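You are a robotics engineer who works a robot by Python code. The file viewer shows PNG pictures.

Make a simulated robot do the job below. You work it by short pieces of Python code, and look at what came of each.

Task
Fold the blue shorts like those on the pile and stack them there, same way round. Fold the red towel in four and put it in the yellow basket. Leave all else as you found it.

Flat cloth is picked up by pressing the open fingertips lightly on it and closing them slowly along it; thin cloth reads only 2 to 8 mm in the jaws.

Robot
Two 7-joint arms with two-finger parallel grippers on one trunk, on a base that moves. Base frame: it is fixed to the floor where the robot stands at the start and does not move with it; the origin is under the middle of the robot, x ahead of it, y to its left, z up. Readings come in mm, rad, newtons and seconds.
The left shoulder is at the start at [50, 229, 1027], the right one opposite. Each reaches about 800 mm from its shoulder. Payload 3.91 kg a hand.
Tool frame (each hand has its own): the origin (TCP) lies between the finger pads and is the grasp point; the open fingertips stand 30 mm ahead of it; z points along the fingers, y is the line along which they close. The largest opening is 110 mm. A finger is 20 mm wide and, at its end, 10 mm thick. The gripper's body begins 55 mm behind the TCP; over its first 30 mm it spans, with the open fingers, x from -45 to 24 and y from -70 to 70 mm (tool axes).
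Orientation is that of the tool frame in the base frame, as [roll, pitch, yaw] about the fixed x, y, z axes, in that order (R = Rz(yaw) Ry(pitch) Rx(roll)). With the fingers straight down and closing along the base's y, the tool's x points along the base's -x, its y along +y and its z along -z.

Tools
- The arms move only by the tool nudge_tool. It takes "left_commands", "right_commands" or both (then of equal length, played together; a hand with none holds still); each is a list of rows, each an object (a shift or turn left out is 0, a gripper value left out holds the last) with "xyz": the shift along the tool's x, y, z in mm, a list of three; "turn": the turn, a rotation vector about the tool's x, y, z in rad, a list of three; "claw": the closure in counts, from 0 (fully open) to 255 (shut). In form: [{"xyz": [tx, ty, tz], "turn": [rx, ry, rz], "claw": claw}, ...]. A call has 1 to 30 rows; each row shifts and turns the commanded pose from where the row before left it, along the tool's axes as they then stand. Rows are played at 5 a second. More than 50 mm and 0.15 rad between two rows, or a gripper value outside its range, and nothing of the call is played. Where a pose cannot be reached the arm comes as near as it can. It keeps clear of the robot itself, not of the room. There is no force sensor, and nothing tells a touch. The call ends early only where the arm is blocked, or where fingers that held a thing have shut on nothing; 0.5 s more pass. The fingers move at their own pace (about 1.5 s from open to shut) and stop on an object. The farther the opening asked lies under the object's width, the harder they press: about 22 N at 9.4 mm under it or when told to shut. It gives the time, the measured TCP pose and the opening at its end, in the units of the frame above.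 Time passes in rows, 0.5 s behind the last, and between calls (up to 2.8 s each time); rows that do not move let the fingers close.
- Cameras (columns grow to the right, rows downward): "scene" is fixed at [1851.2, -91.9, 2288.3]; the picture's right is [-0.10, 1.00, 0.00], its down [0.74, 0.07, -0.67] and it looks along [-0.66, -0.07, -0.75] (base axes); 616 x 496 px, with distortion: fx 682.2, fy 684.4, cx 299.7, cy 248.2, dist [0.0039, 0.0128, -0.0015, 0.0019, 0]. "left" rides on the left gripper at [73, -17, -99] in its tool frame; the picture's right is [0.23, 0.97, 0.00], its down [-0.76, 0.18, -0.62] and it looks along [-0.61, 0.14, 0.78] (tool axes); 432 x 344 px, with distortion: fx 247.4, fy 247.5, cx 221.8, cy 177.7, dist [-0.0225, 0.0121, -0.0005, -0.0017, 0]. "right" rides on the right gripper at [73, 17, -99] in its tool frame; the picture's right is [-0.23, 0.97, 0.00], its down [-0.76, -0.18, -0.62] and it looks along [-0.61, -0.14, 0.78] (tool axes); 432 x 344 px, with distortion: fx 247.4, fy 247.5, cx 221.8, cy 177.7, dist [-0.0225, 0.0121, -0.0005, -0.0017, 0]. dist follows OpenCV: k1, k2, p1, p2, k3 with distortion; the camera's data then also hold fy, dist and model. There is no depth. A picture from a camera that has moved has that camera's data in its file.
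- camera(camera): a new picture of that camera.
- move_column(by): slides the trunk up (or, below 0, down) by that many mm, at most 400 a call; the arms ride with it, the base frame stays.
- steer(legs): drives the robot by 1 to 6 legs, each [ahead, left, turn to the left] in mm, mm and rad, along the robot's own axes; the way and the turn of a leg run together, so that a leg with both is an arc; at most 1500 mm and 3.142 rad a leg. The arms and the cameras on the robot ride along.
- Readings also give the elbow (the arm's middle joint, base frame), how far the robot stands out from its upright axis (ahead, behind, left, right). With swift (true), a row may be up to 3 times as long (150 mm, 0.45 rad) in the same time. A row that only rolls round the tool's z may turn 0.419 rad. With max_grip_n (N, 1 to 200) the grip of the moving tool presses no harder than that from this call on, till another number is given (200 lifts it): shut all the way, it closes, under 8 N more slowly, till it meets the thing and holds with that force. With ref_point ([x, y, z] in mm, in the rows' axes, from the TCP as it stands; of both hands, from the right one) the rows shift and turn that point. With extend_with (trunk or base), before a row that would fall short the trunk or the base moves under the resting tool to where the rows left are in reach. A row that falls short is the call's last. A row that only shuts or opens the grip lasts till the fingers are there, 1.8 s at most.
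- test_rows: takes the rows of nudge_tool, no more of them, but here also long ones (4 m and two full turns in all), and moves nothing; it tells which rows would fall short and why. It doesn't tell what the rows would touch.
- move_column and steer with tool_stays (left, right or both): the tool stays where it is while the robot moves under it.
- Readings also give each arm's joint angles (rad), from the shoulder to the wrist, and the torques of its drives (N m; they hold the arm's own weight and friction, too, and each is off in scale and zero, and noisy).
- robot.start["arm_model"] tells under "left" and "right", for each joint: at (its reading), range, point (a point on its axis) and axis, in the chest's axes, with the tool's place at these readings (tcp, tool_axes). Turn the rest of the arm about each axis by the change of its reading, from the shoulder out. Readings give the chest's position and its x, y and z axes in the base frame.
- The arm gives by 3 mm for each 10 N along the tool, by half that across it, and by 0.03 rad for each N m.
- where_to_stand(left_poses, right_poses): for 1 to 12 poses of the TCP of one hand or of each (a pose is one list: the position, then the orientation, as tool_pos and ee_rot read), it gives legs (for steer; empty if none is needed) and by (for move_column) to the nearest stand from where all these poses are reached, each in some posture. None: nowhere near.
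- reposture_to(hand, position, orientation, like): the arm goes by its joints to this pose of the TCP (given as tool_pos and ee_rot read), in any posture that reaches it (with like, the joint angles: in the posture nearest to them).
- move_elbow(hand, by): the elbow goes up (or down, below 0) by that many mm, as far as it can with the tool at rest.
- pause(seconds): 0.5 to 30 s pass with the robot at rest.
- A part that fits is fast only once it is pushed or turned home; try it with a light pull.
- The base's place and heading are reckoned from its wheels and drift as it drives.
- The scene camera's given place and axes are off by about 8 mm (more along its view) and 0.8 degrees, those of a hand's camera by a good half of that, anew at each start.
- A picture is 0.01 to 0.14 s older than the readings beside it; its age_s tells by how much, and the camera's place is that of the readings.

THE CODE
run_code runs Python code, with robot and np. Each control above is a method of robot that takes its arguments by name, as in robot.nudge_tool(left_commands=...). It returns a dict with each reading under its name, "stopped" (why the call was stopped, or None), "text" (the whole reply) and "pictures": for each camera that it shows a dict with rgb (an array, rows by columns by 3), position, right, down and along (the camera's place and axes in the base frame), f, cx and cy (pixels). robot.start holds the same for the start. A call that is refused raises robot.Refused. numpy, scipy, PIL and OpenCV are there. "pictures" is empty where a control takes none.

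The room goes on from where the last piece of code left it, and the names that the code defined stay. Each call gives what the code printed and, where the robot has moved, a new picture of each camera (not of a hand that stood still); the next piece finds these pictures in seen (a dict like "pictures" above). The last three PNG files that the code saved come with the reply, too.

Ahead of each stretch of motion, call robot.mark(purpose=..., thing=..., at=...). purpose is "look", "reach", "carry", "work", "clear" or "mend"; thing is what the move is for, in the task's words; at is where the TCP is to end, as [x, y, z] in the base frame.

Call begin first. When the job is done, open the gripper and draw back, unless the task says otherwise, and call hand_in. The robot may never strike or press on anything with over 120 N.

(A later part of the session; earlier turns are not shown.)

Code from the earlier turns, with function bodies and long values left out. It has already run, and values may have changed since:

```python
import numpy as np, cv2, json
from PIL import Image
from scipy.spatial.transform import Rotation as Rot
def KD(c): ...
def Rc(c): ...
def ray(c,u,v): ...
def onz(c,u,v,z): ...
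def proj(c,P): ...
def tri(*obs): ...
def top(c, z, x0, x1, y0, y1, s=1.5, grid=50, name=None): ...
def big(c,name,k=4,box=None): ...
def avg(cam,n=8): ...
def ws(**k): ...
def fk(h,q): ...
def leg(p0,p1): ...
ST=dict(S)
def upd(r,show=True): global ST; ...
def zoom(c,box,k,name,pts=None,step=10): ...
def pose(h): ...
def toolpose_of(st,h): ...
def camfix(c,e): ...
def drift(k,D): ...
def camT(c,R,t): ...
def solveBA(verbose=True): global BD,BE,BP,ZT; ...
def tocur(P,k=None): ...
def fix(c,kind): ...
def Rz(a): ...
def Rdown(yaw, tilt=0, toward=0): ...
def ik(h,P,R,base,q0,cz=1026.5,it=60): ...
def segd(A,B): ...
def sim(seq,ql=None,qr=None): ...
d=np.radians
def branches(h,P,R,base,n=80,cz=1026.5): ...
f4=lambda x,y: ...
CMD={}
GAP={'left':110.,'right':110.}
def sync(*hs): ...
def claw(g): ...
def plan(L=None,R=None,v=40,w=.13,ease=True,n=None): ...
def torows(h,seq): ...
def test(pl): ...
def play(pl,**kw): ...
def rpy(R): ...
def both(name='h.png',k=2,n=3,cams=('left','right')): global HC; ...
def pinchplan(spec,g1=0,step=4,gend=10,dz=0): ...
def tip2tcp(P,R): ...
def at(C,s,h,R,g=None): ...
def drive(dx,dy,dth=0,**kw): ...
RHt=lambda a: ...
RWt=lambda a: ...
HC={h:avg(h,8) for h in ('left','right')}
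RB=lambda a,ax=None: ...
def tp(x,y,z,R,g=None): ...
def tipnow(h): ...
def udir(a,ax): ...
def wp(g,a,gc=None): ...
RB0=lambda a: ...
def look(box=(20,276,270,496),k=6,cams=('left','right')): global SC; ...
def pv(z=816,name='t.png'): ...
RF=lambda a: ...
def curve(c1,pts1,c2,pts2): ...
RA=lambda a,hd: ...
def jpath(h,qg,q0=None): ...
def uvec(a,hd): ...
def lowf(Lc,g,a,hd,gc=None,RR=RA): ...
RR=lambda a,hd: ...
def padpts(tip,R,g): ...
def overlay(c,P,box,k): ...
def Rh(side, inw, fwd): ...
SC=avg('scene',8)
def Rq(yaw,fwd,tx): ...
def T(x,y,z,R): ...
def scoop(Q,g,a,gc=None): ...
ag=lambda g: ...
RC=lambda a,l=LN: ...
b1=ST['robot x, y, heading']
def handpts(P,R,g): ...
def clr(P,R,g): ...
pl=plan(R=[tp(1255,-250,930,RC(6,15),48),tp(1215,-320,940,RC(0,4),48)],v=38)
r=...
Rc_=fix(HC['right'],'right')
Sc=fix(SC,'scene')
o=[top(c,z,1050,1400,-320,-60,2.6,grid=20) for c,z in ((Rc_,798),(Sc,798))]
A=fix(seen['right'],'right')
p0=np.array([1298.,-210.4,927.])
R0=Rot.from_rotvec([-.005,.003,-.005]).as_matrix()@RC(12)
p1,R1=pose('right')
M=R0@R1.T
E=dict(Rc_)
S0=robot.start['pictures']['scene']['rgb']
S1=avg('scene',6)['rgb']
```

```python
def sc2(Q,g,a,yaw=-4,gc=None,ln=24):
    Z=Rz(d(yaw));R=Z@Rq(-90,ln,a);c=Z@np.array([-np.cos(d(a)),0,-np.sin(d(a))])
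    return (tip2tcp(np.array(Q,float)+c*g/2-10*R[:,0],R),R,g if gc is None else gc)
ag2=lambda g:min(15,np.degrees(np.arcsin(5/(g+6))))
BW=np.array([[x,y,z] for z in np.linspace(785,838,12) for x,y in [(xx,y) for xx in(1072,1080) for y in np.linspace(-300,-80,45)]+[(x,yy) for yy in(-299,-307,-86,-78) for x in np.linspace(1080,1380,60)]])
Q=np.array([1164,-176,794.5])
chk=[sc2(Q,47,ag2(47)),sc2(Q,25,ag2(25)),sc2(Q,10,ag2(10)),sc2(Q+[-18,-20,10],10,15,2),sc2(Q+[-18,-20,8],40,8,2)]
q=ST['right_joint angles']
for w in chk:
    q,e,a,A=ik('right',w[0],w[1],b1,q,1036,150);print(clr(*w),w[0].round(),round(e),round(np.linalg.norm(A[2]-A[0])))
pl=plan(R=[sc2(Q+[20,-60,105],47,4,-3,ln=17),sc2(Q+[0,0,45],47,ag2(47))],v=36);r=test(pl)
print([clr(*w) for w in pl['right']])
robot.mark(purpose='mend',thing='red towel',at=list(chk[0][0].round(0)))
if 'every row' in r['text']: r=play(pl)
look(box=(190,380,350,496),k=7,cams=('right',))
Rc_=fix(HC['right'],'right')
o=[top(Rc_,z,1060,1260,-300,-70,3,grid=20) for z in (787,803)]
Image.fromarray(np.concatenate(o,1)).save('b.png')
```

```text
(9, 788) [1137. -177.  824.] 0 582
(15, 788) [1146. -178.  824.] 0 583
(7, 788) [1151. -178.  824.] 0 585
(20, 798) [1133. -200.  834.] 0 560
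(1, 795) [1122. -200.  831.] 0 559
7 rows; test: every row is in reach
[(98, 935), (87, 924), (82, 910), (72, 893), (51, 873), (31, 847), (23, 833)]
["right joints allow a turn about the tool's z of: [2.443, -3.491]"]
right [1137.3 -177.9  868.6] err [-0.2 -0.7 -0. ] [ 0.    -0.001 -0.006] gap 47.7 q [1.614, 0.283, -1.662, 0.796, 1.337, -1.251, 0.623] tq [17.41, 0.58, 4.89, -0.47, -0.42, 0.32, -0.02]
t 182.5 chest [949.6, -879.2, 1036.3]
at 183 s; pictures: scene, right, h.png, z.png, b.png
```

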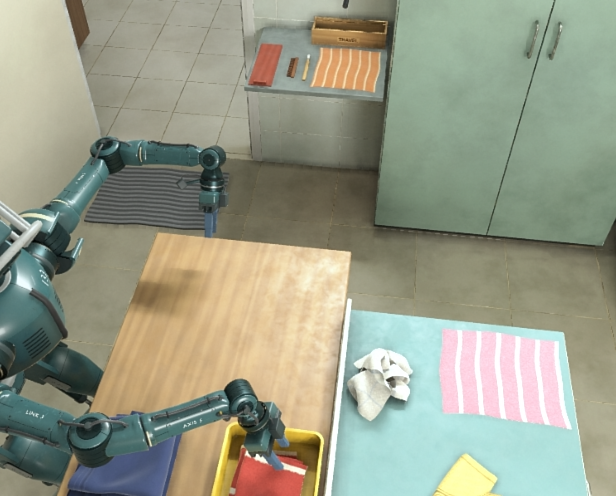

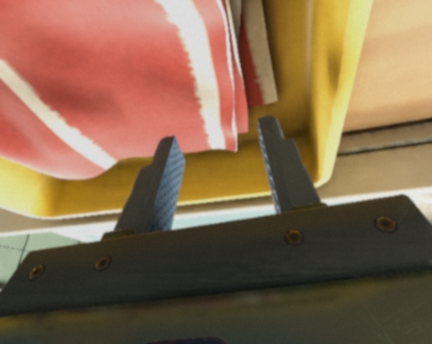

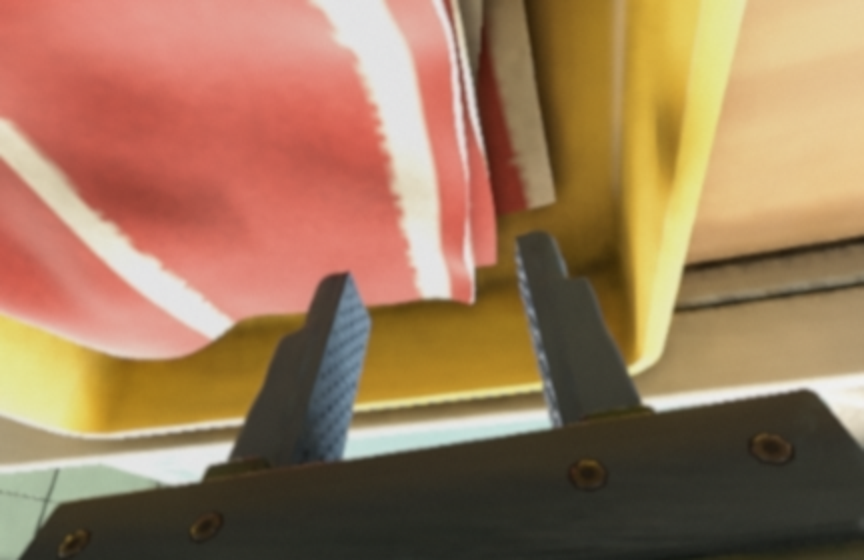

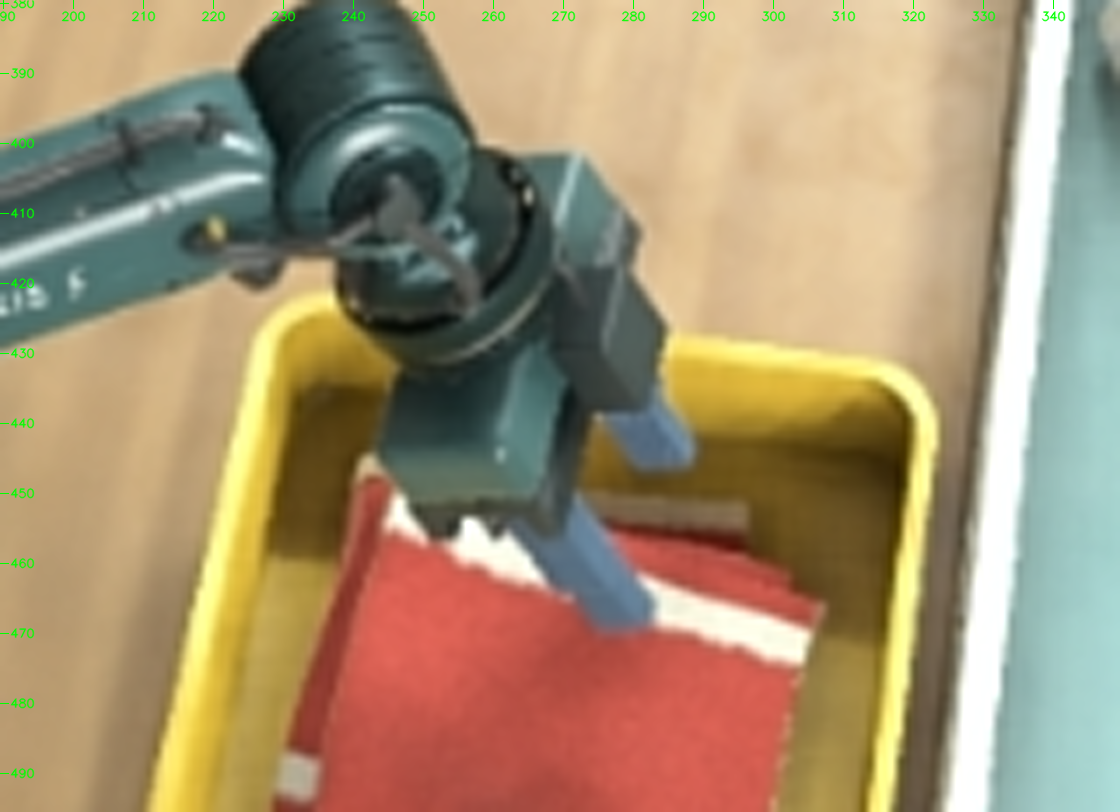

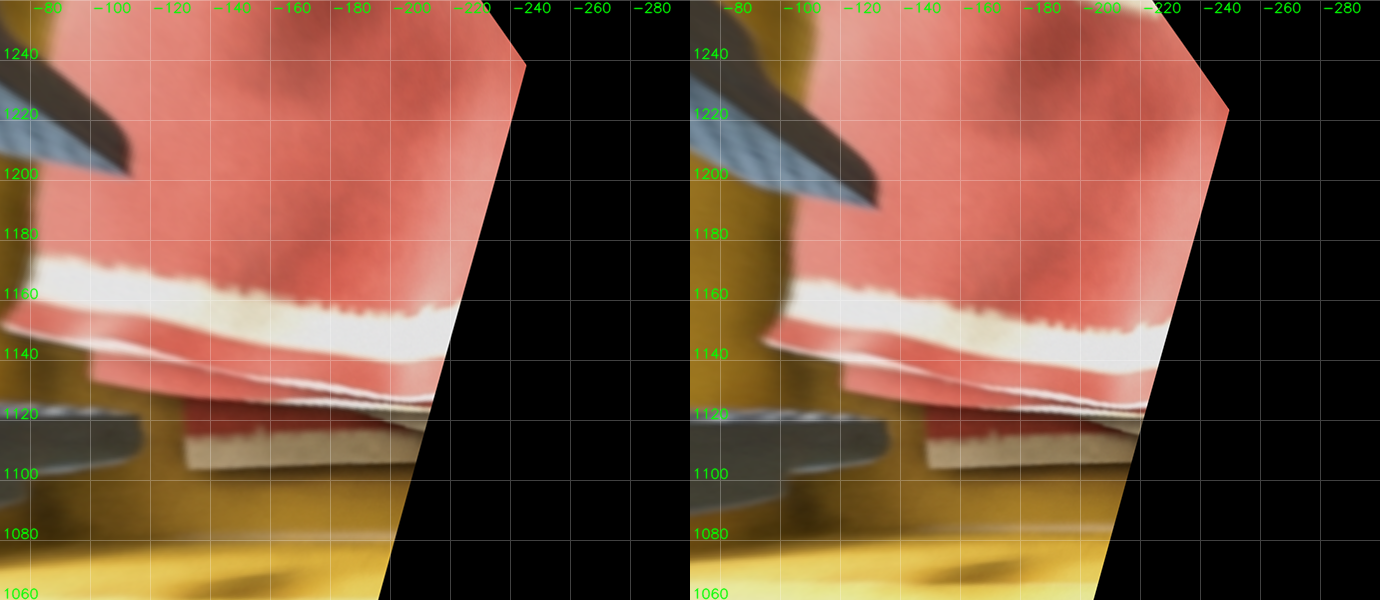

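```python
Q=np.array([1164,-172,795.5])
pl=plan(R=[sc2(Q+[0,0,15],47,ag2(47)),sc2(Q,47,ag2(47))],v=14);r=test(pl)
if 'every row' in r['text']: r=play(pl)
look(box=(190,380,350,496),k=7,cams=('right',))
```

```text
5 rows; test: every row is in reach
["right joints allow a turn about the tool's z of: [2.443, -3.491]"]
right [1137.3 -174.4  827.7] err [-0.2 -1.2  3.1] [ 0.004 -0.005 -0.005] gap 48.1 q [1.539, 0.258, -1.662, 0.747, 1.299, -1.183, 0.621] tq [13.79, -0.36, 3.15, -0.04, -0.01, 0.17, 0.1]
t 183.9 chest [949.3, -880.0, 1036.4]
at 184 s; pictures: scene, right, h.png, z.png
```

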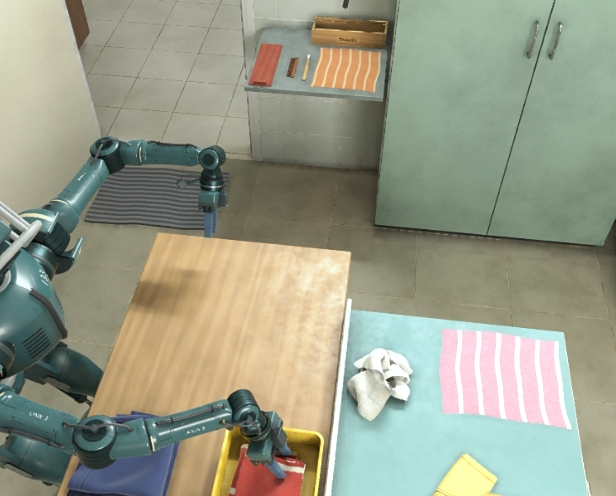

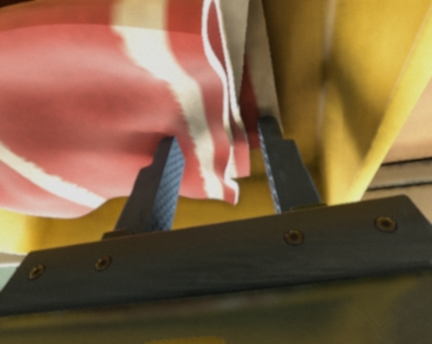

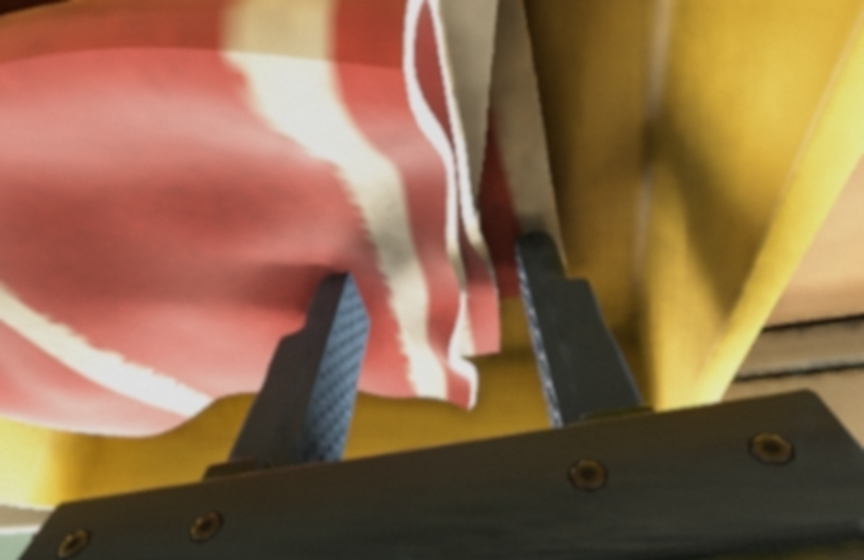

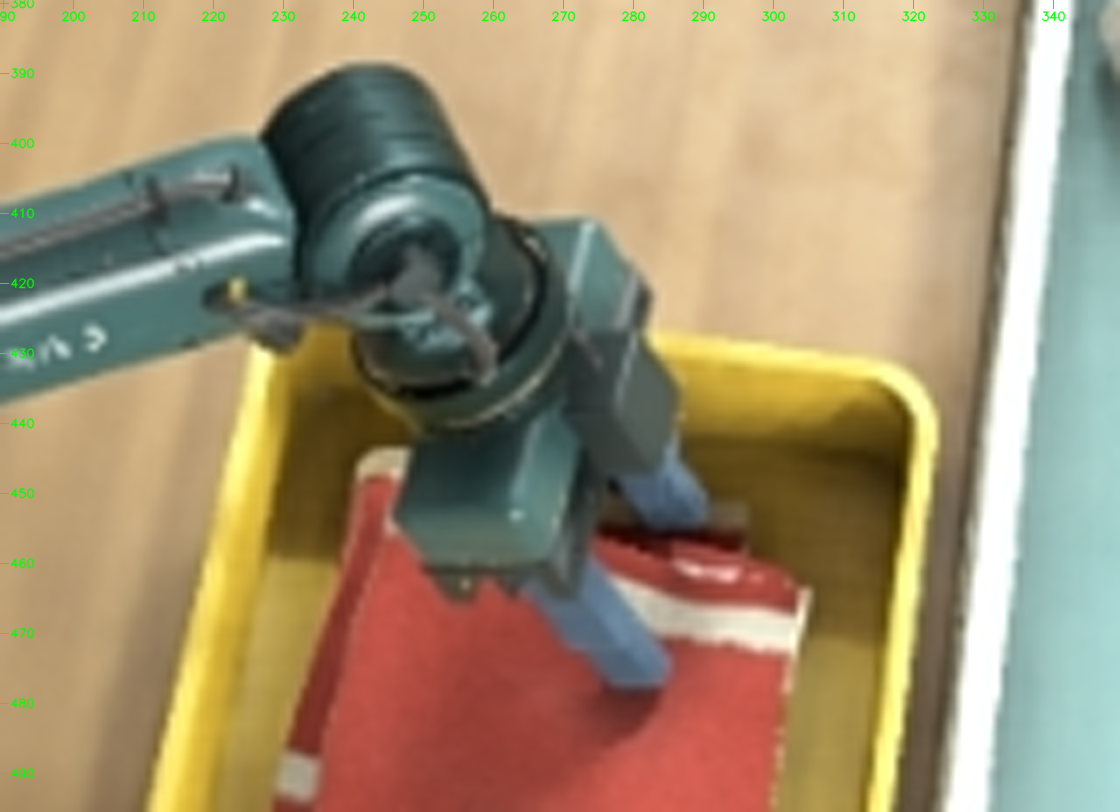

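```python
ag3=lambda g:min(16,np.degrees(np.arcsin(8/(g+6))))
Q=np.array([1164,-172,796.3])
seq=[sc2(Q,g,ag3(g)) for g in range(44,15,-4)]+[sc2(Q,12,16),sc2(Q+[0,0,1],11,16,gc=0),sc2(Q+[0,0,1],11,16,gc=0)]
print([clr(w[0]+[0,0,2],w[1],w[2]) for w in seq])
pl={'right':seq};r=test(pl)
if 'every row' in r['text']: r=play(pl)
look(box=(190,380,350,496),k=7,cams=('right',))
```

```text
[(9, 789), (12, 789), (15, 789), (15, 789), (13, 789), (11, 788), (10, 789), (10, 790), (10, 791), (11, 792), (11, 792)]
11 rows; test: every row is in reach
["right joints allow a turn about the tool's z of: [2.443, -3.491]"]
right [1148.8 -174.6  829.6] err [-1.1 -0.5  3.6] [0.001 0.003 0.001] gap 14.4 q [1.553, 0.201, -1.726, 0.695, 1.216, -1.253, 0.604] tq [13.22, 1.09, 3.02, -0.67, -0.01, -0.27, -0.04]
t 186.5 chest [949.2, -879.8, 1036.3]
at 187 s; pictures: scene, right, h.png, z.png
```

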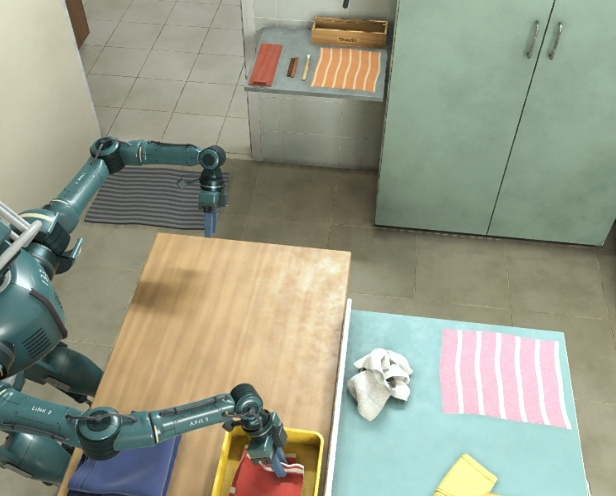

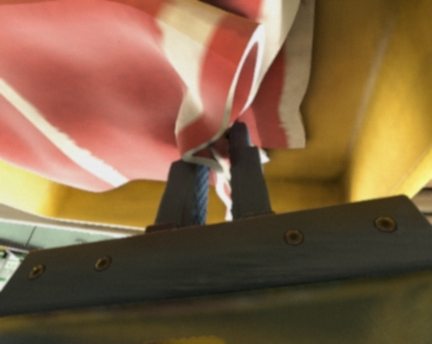

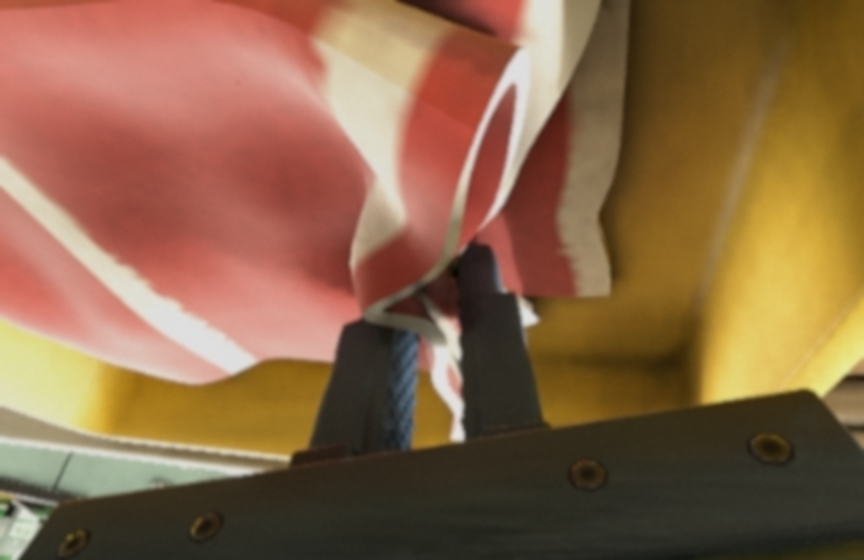

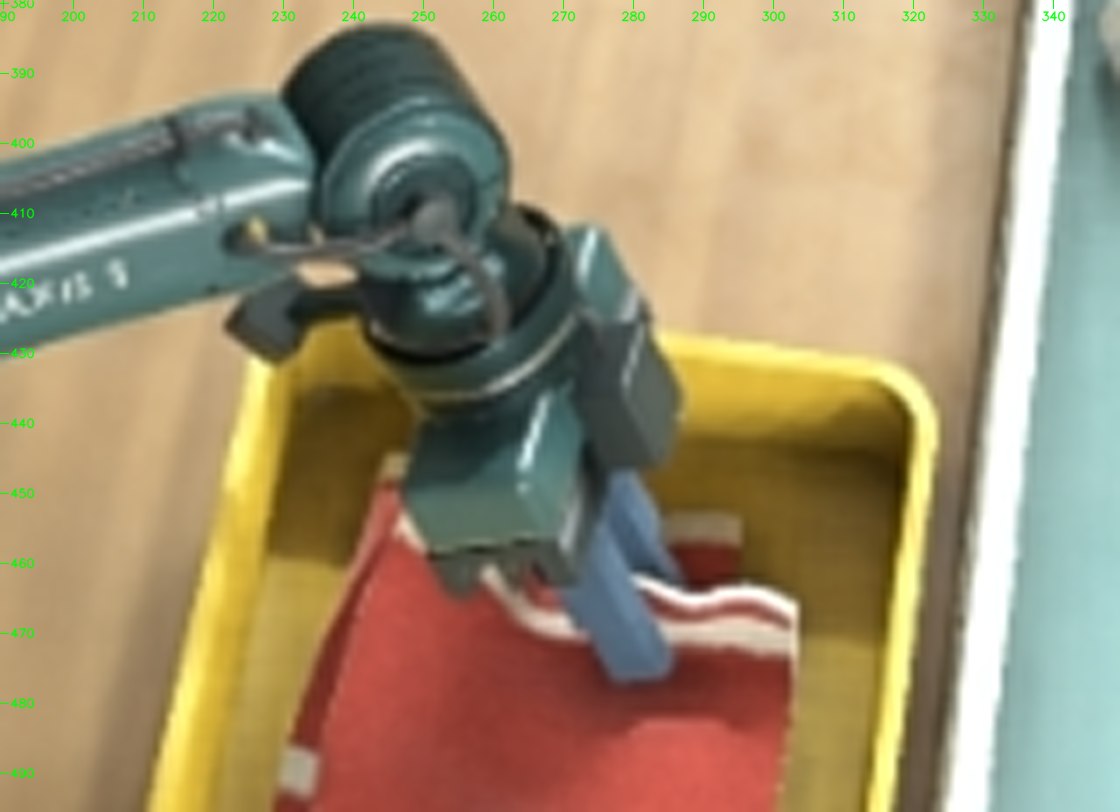

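```python
Q2=np.array([1146,-190,808.])
seq=[sc2(Q+[-1,-1,9],11,16,gc=0),sc2(Q+[-5,-5,17],11,16,-3,gc=0),sc2(Q+[-11,-12,18],11,16,-1,gc=0),sc2(Q2+[2,2,4],11,16,1,gc=0),sc2(Q2,11,16,2,gc=0)]
print([clr(w[0],w[1],14) for w in seq])
pl={'right':seq};r=test(pl)
if 'every row' in r['text']: r=play(pl)
look(box=(190,380,350,496),k=7,cams=('right',))
Rc_=fix(HC['right'],'right')
o=[top(Rc_,z,1060,1260,-300,-70,3,grid=20) for z in (792,808)]
Image.fromarray(np.concatenate(o,1)).save('b.png')
```

```text
[(16, 798), (25, 806), (28, 807), (25, 805), (22, 801)]
5 rows; test: every row is in reach
["right joints allow a turn about the tool's z of: [2.443, -3.665]"]
right [1132.8 -194.2  836.8] err [ 0.6 -0.6  0.1] [-0.    -0.001 -0.006] gap 13.3 q [1.595, 0.286, -1.761, 0.923, 1.222, -1.26, 0.648] tq [16.86, -0.64, 4.91, -0.96, -0.39, 0.15, 0.0]
t 187.8 chest [949.7, -879.3, 1036.3]
at 188 s; pictures: scene, right, h.png, z.png, b.png
```

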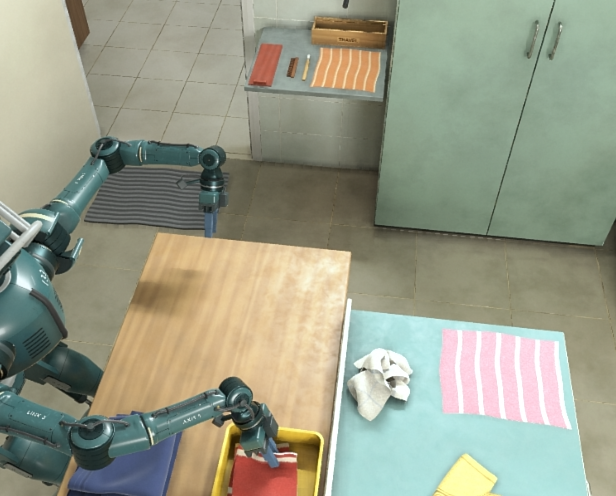

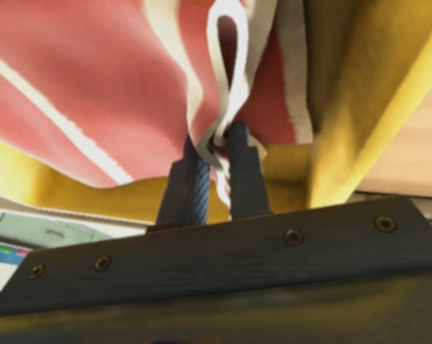

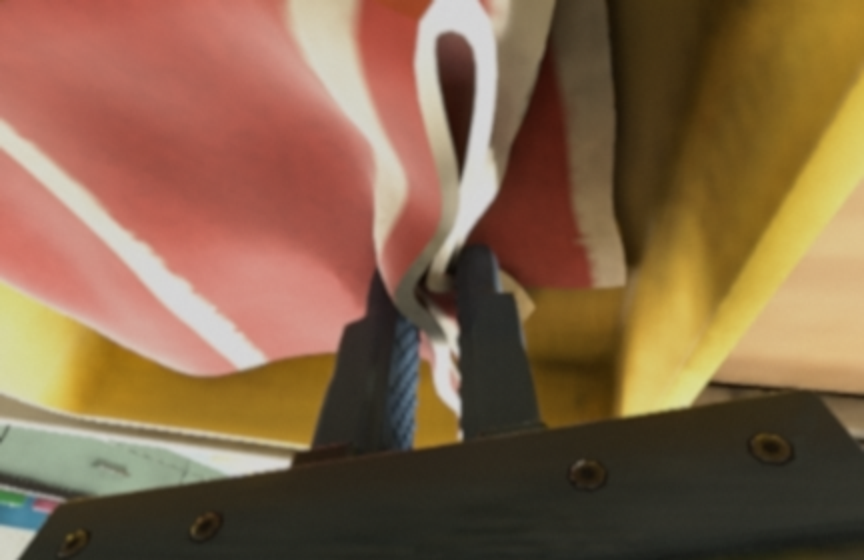

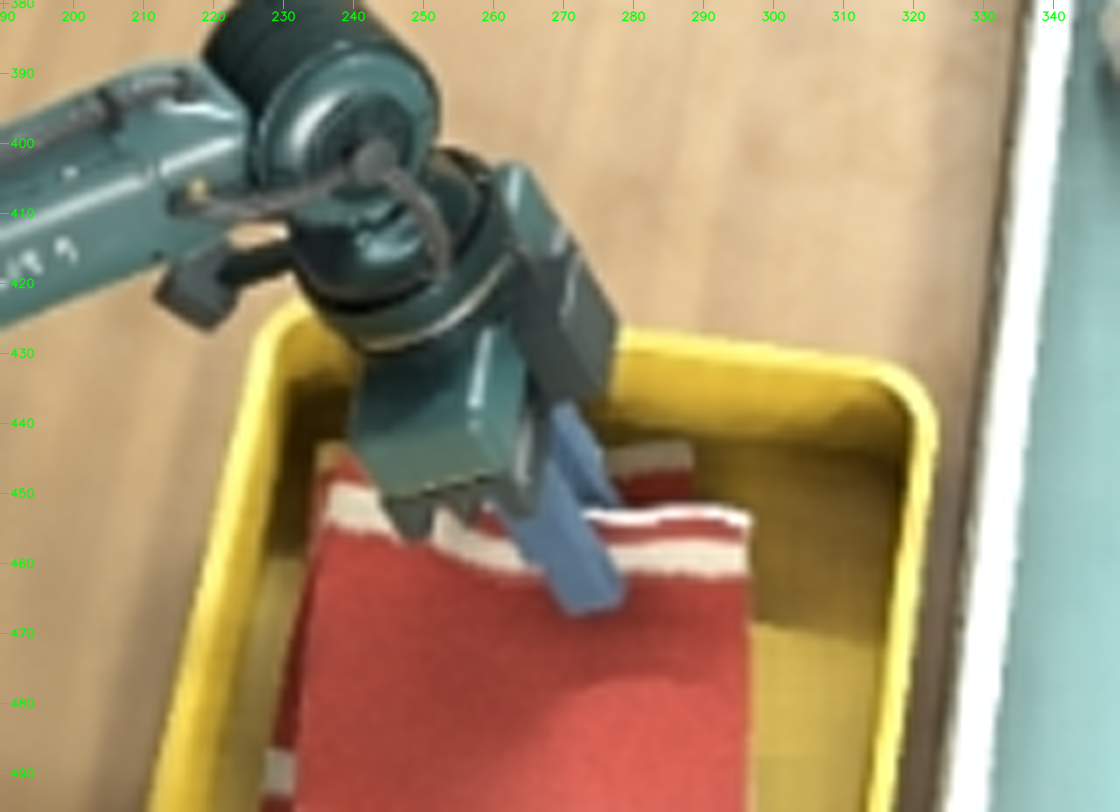

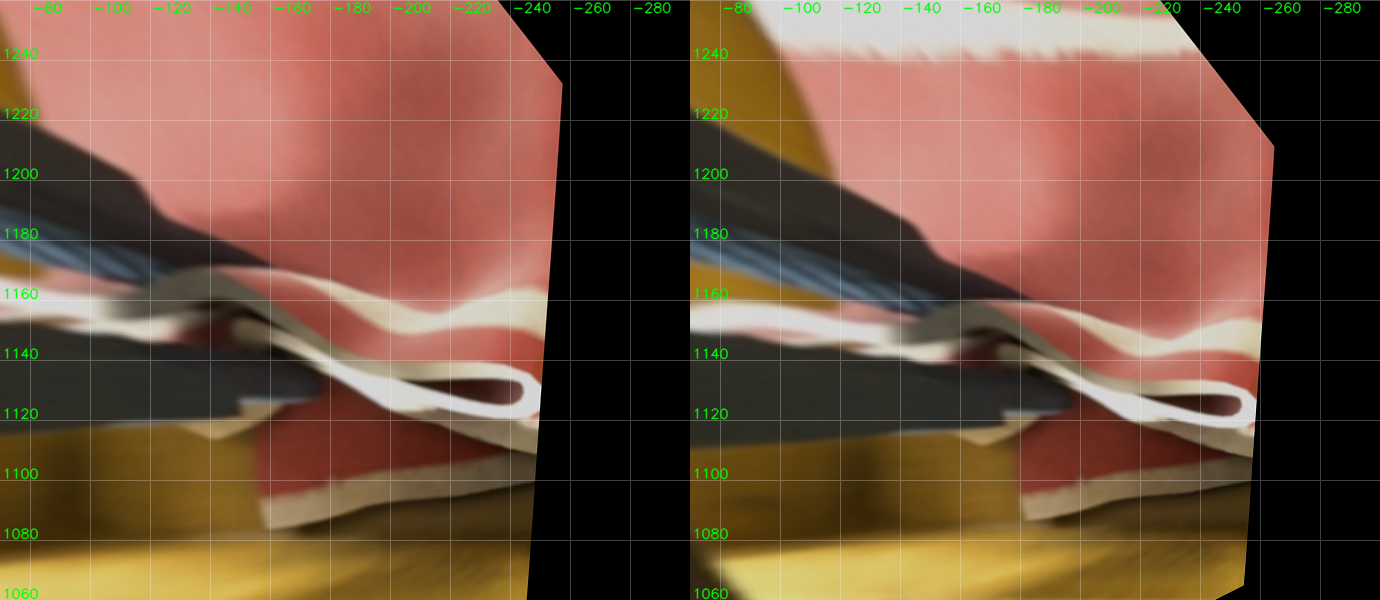

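```python
Q3=np.array([1133,-191,808.])
seq=[sc2(Q2+[-4,0,2],11,16,1.5,gc=0),sc2(Q2+[-9,-1,2],11,16,1,gc=0),sc2(Q3,11,16,0,gc=0)]
print([clr(w[0],w[1],14) for w in seq])
pl={'right':seq};r=test(pl)
if 'every row' in r['text']: r=play(pl)
look(box=(190,380,350,496),k=7,cams=('right',))
Rc_=fix(HC['right'],'right')
o=[top(Rc_,z,1060,1260,-300,-70,3,grid=20) for z in (792,808)]
Image.fromarray(np.concatenate(o,1)).save('b.png')
```

```text
[(19, 803), (14, 803), (10, 801)]
3 rows; test: every row is in reach
["right joints allow a turn about the tool's z of: [2.443, -3.665]"]
right [1118.7 -195.   836.5] err [-0.3 -0.9 -0.2] [ 0.001 -0.001 -0.001] gap 13.3 q [1.592, 0.244, -1.758, 0.895, 1.216, -1.281, 0.686] tq [17.3, -0.72, 4.81, -0.86, -0.33, 0.11, -0.04]
t 188.9 chest [949.6, -879.4, 1036.4]
at 189 s; pictures: scene, right, h.png, z.png, b.png
```

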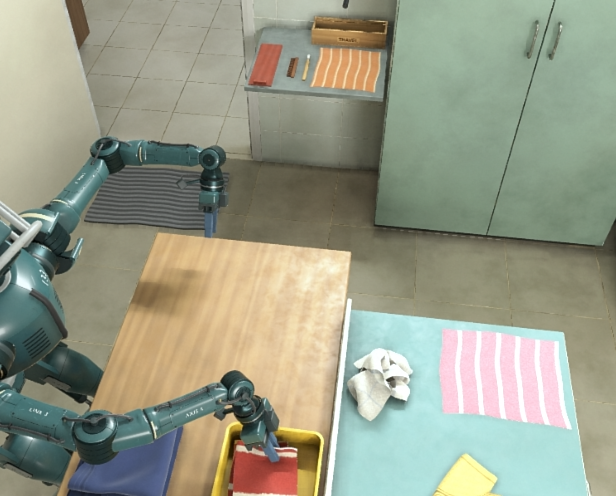

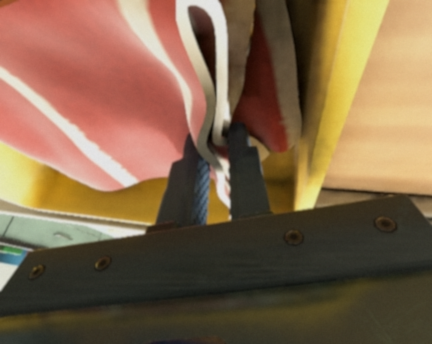

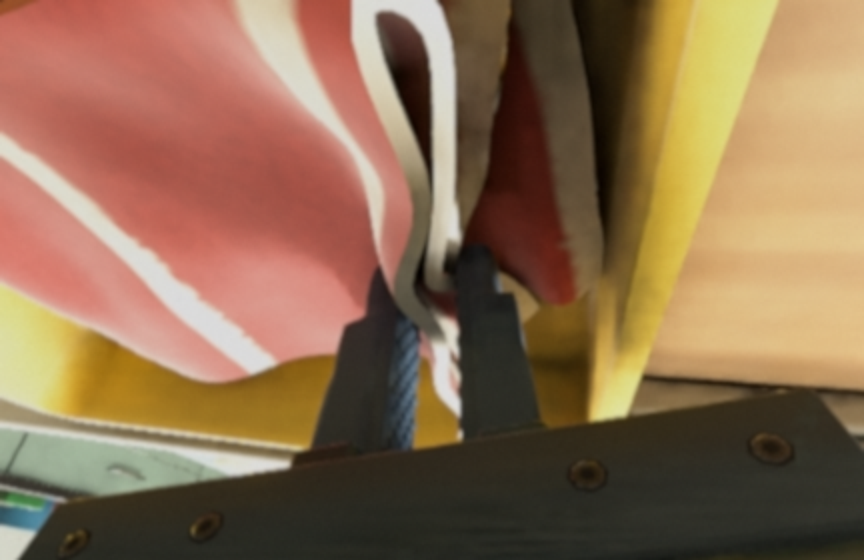

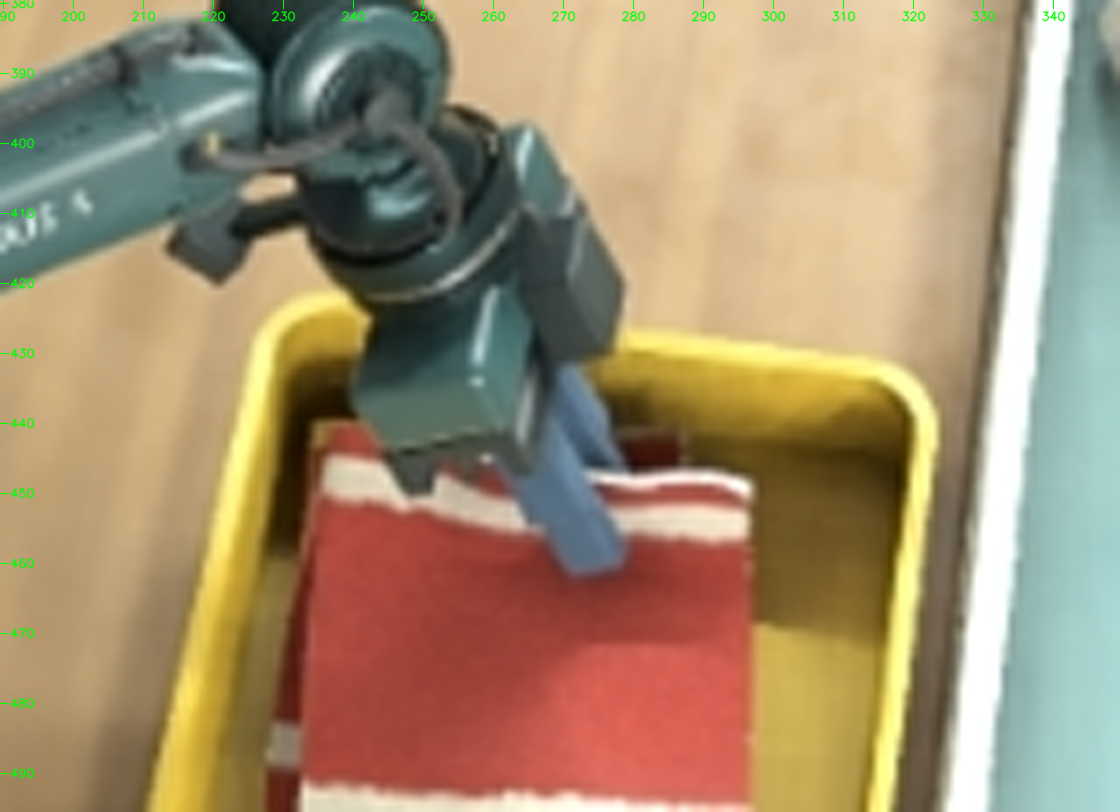

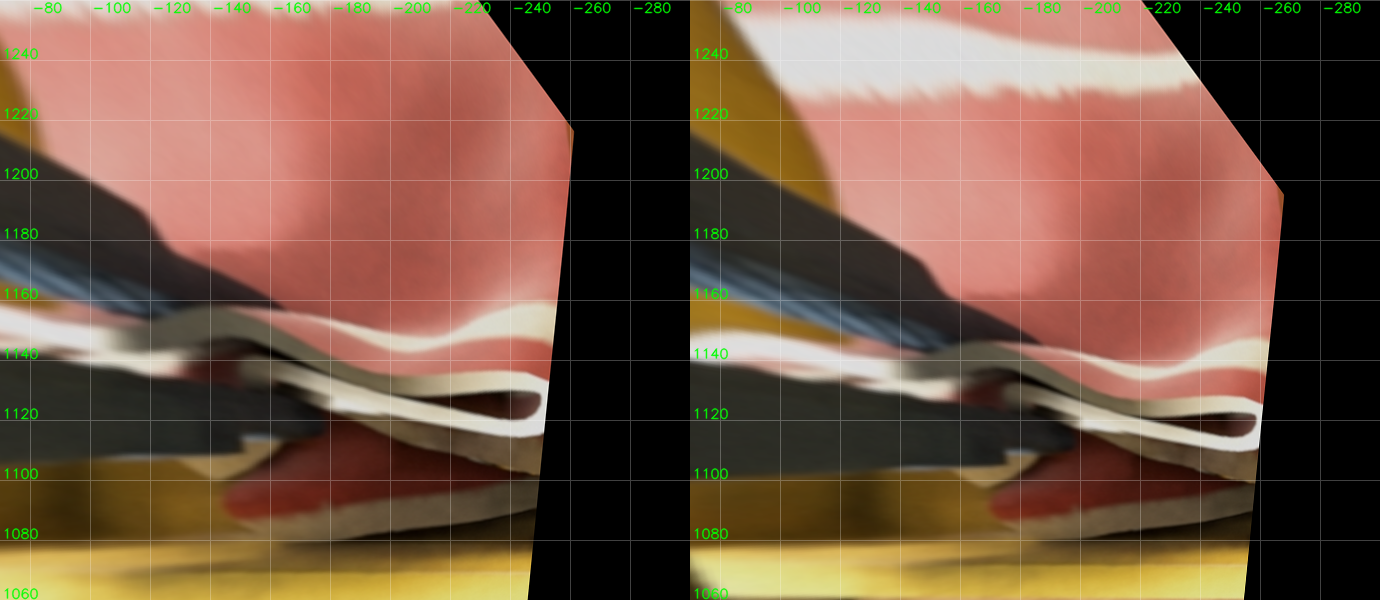

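```python
robot.mark(purpose='clear',thing='red towel',at=[1205,-332,980])
seq=[sc2([1137,-191,808],12,15,0,gc=0),sc2([1143,-191,808],22,12,0),sc2([1149,-191,808],34,8,0),sc2([1151,-191,811],40,6,0),sc2([1150,-191,822],40,6,0),sc2([1149,-192,842],42,5,0),sc2([1152,-198,872],44,4,0)]
print([clr(w[0],w[1],max(w[2],14)) for w in seq])
sv=(CMD['right'],GAP['right']);CMD['right']=(seq[-1][0],seq[-1][1]);GAP['right']=44
p2=plan(R=[tp(1160,-235,920,Rq(-90,16,2),50),tp(1205,-330,950,RC(0,4),75)],v=40,ease=False)
CMD['right'],GAP['right']=sv
pl={'right':seq+p2['right']};r=test(pl)
if 'every row' in r['text']: r=play(pl)
look(box=(190,380,350,496),k=7,cams=('right',))
Rc_=fix(HC['right'],'right');Sc=fix(SC,'scene');F6={'right':Rc_,'scene':Sc}
o=[top(c,z,1050,1400,-320,-60,2.6,grid=20) for c,z in ((Rc_,800),(Sc,800))]
Image.fromarray(np.concatenate(o,1)).save('b.png')
```

```text
[(14, 801), (13, 801), (10, 801), (9, 805), (11, 816), (17, 837), (35, 867)]
12 rows; test: every row is in reach
["right joints allow a turn about the tool's z of: [2.269, -3.665]"]
right [1205.4 -332.9  980.3] err [ 0.4 -0.8  0.4] [0.003 0.004 0.002] gap 75.5 q [1.826, 0.723, -1.546, 1.354, 1.676, -1.74, 0.644] tq [13.82, -1.5, 6.09, -0.94, -0.04, -0.02, -0.05]
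t 191.9 chest [949.6, -879.3, 1036.0]
at 192 s; pictures: scene, right, h.png, z.png, b.png
```

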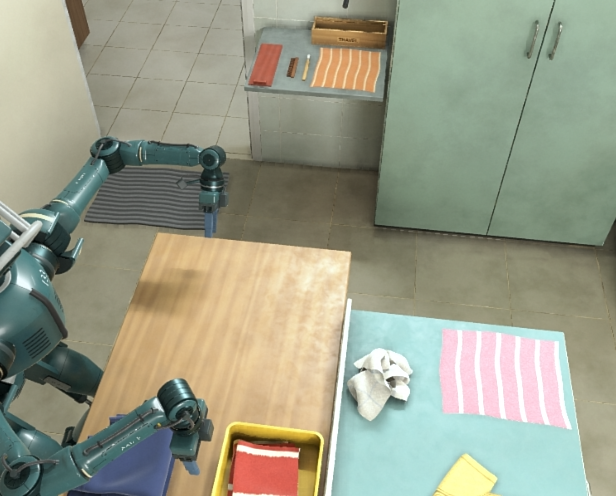

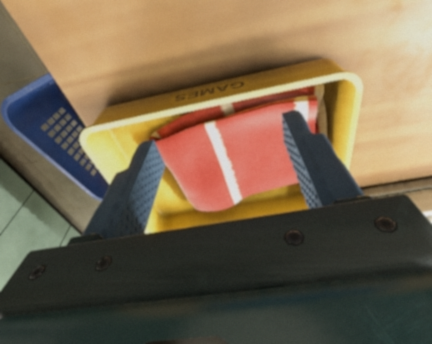

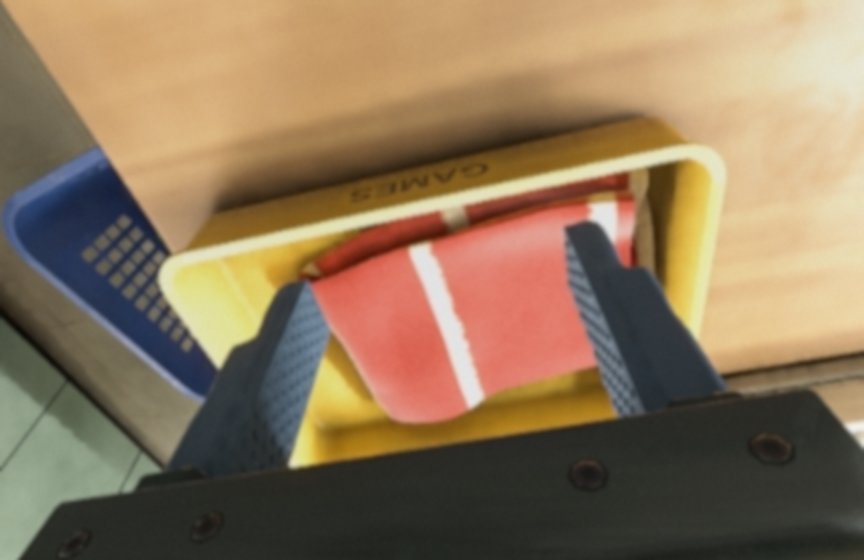

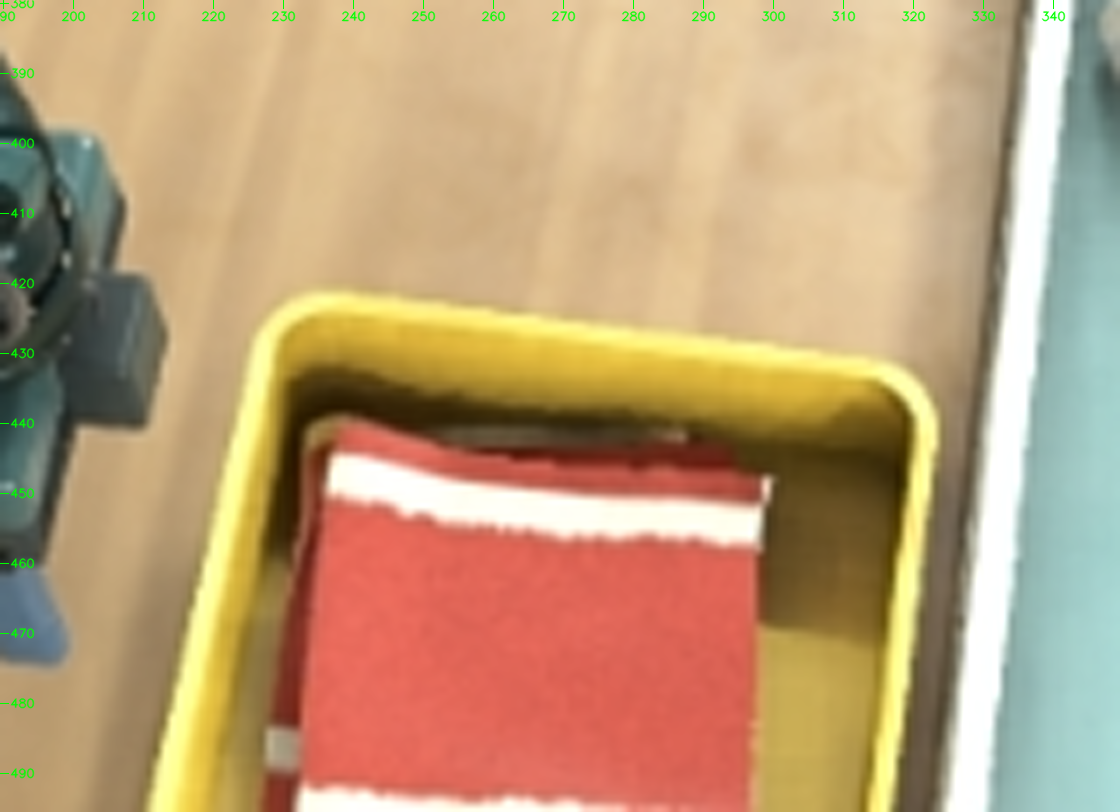

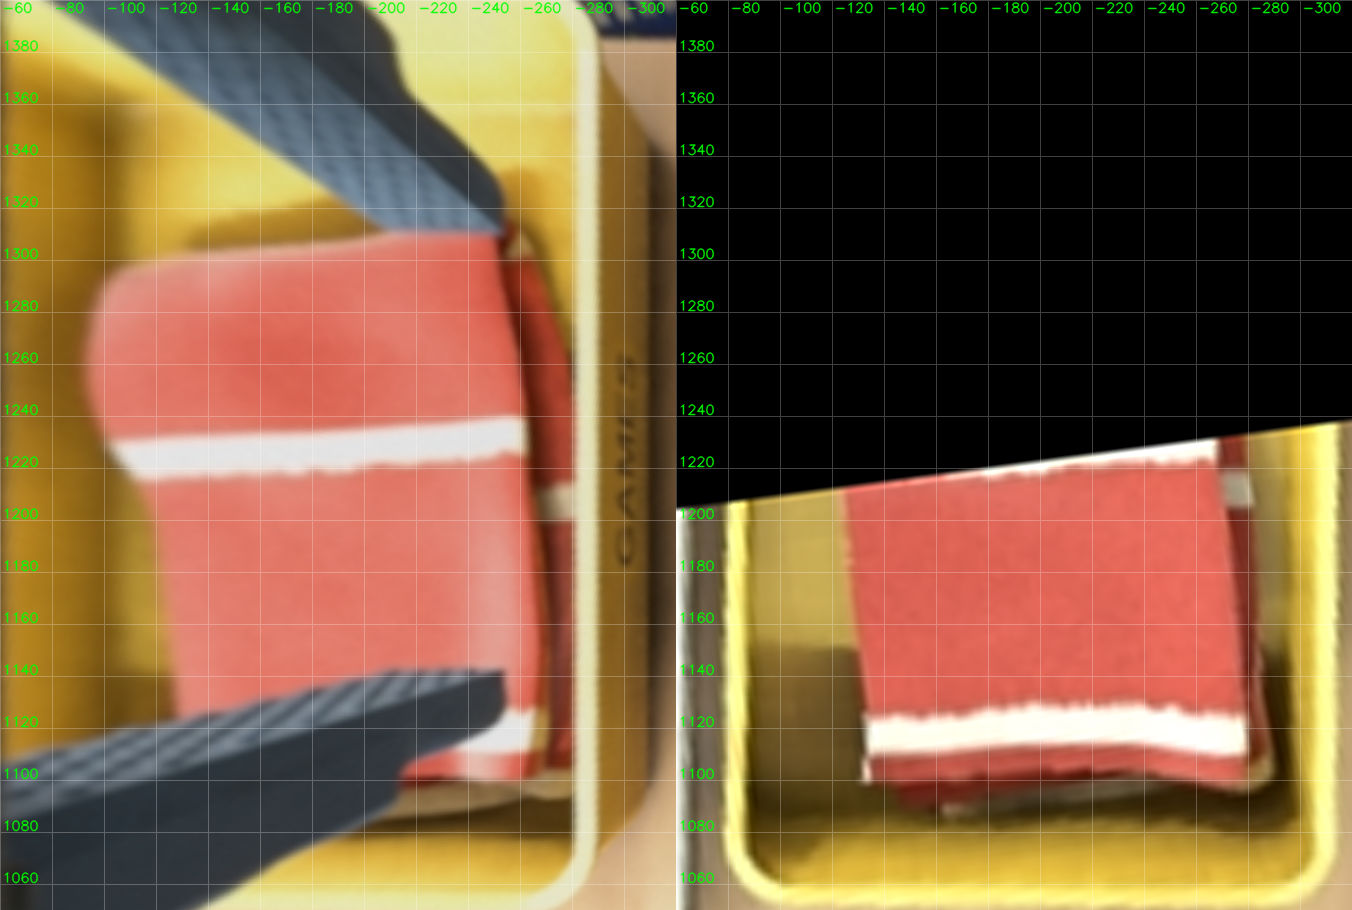

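Request:
hand_in()

```text
Handed in.
```

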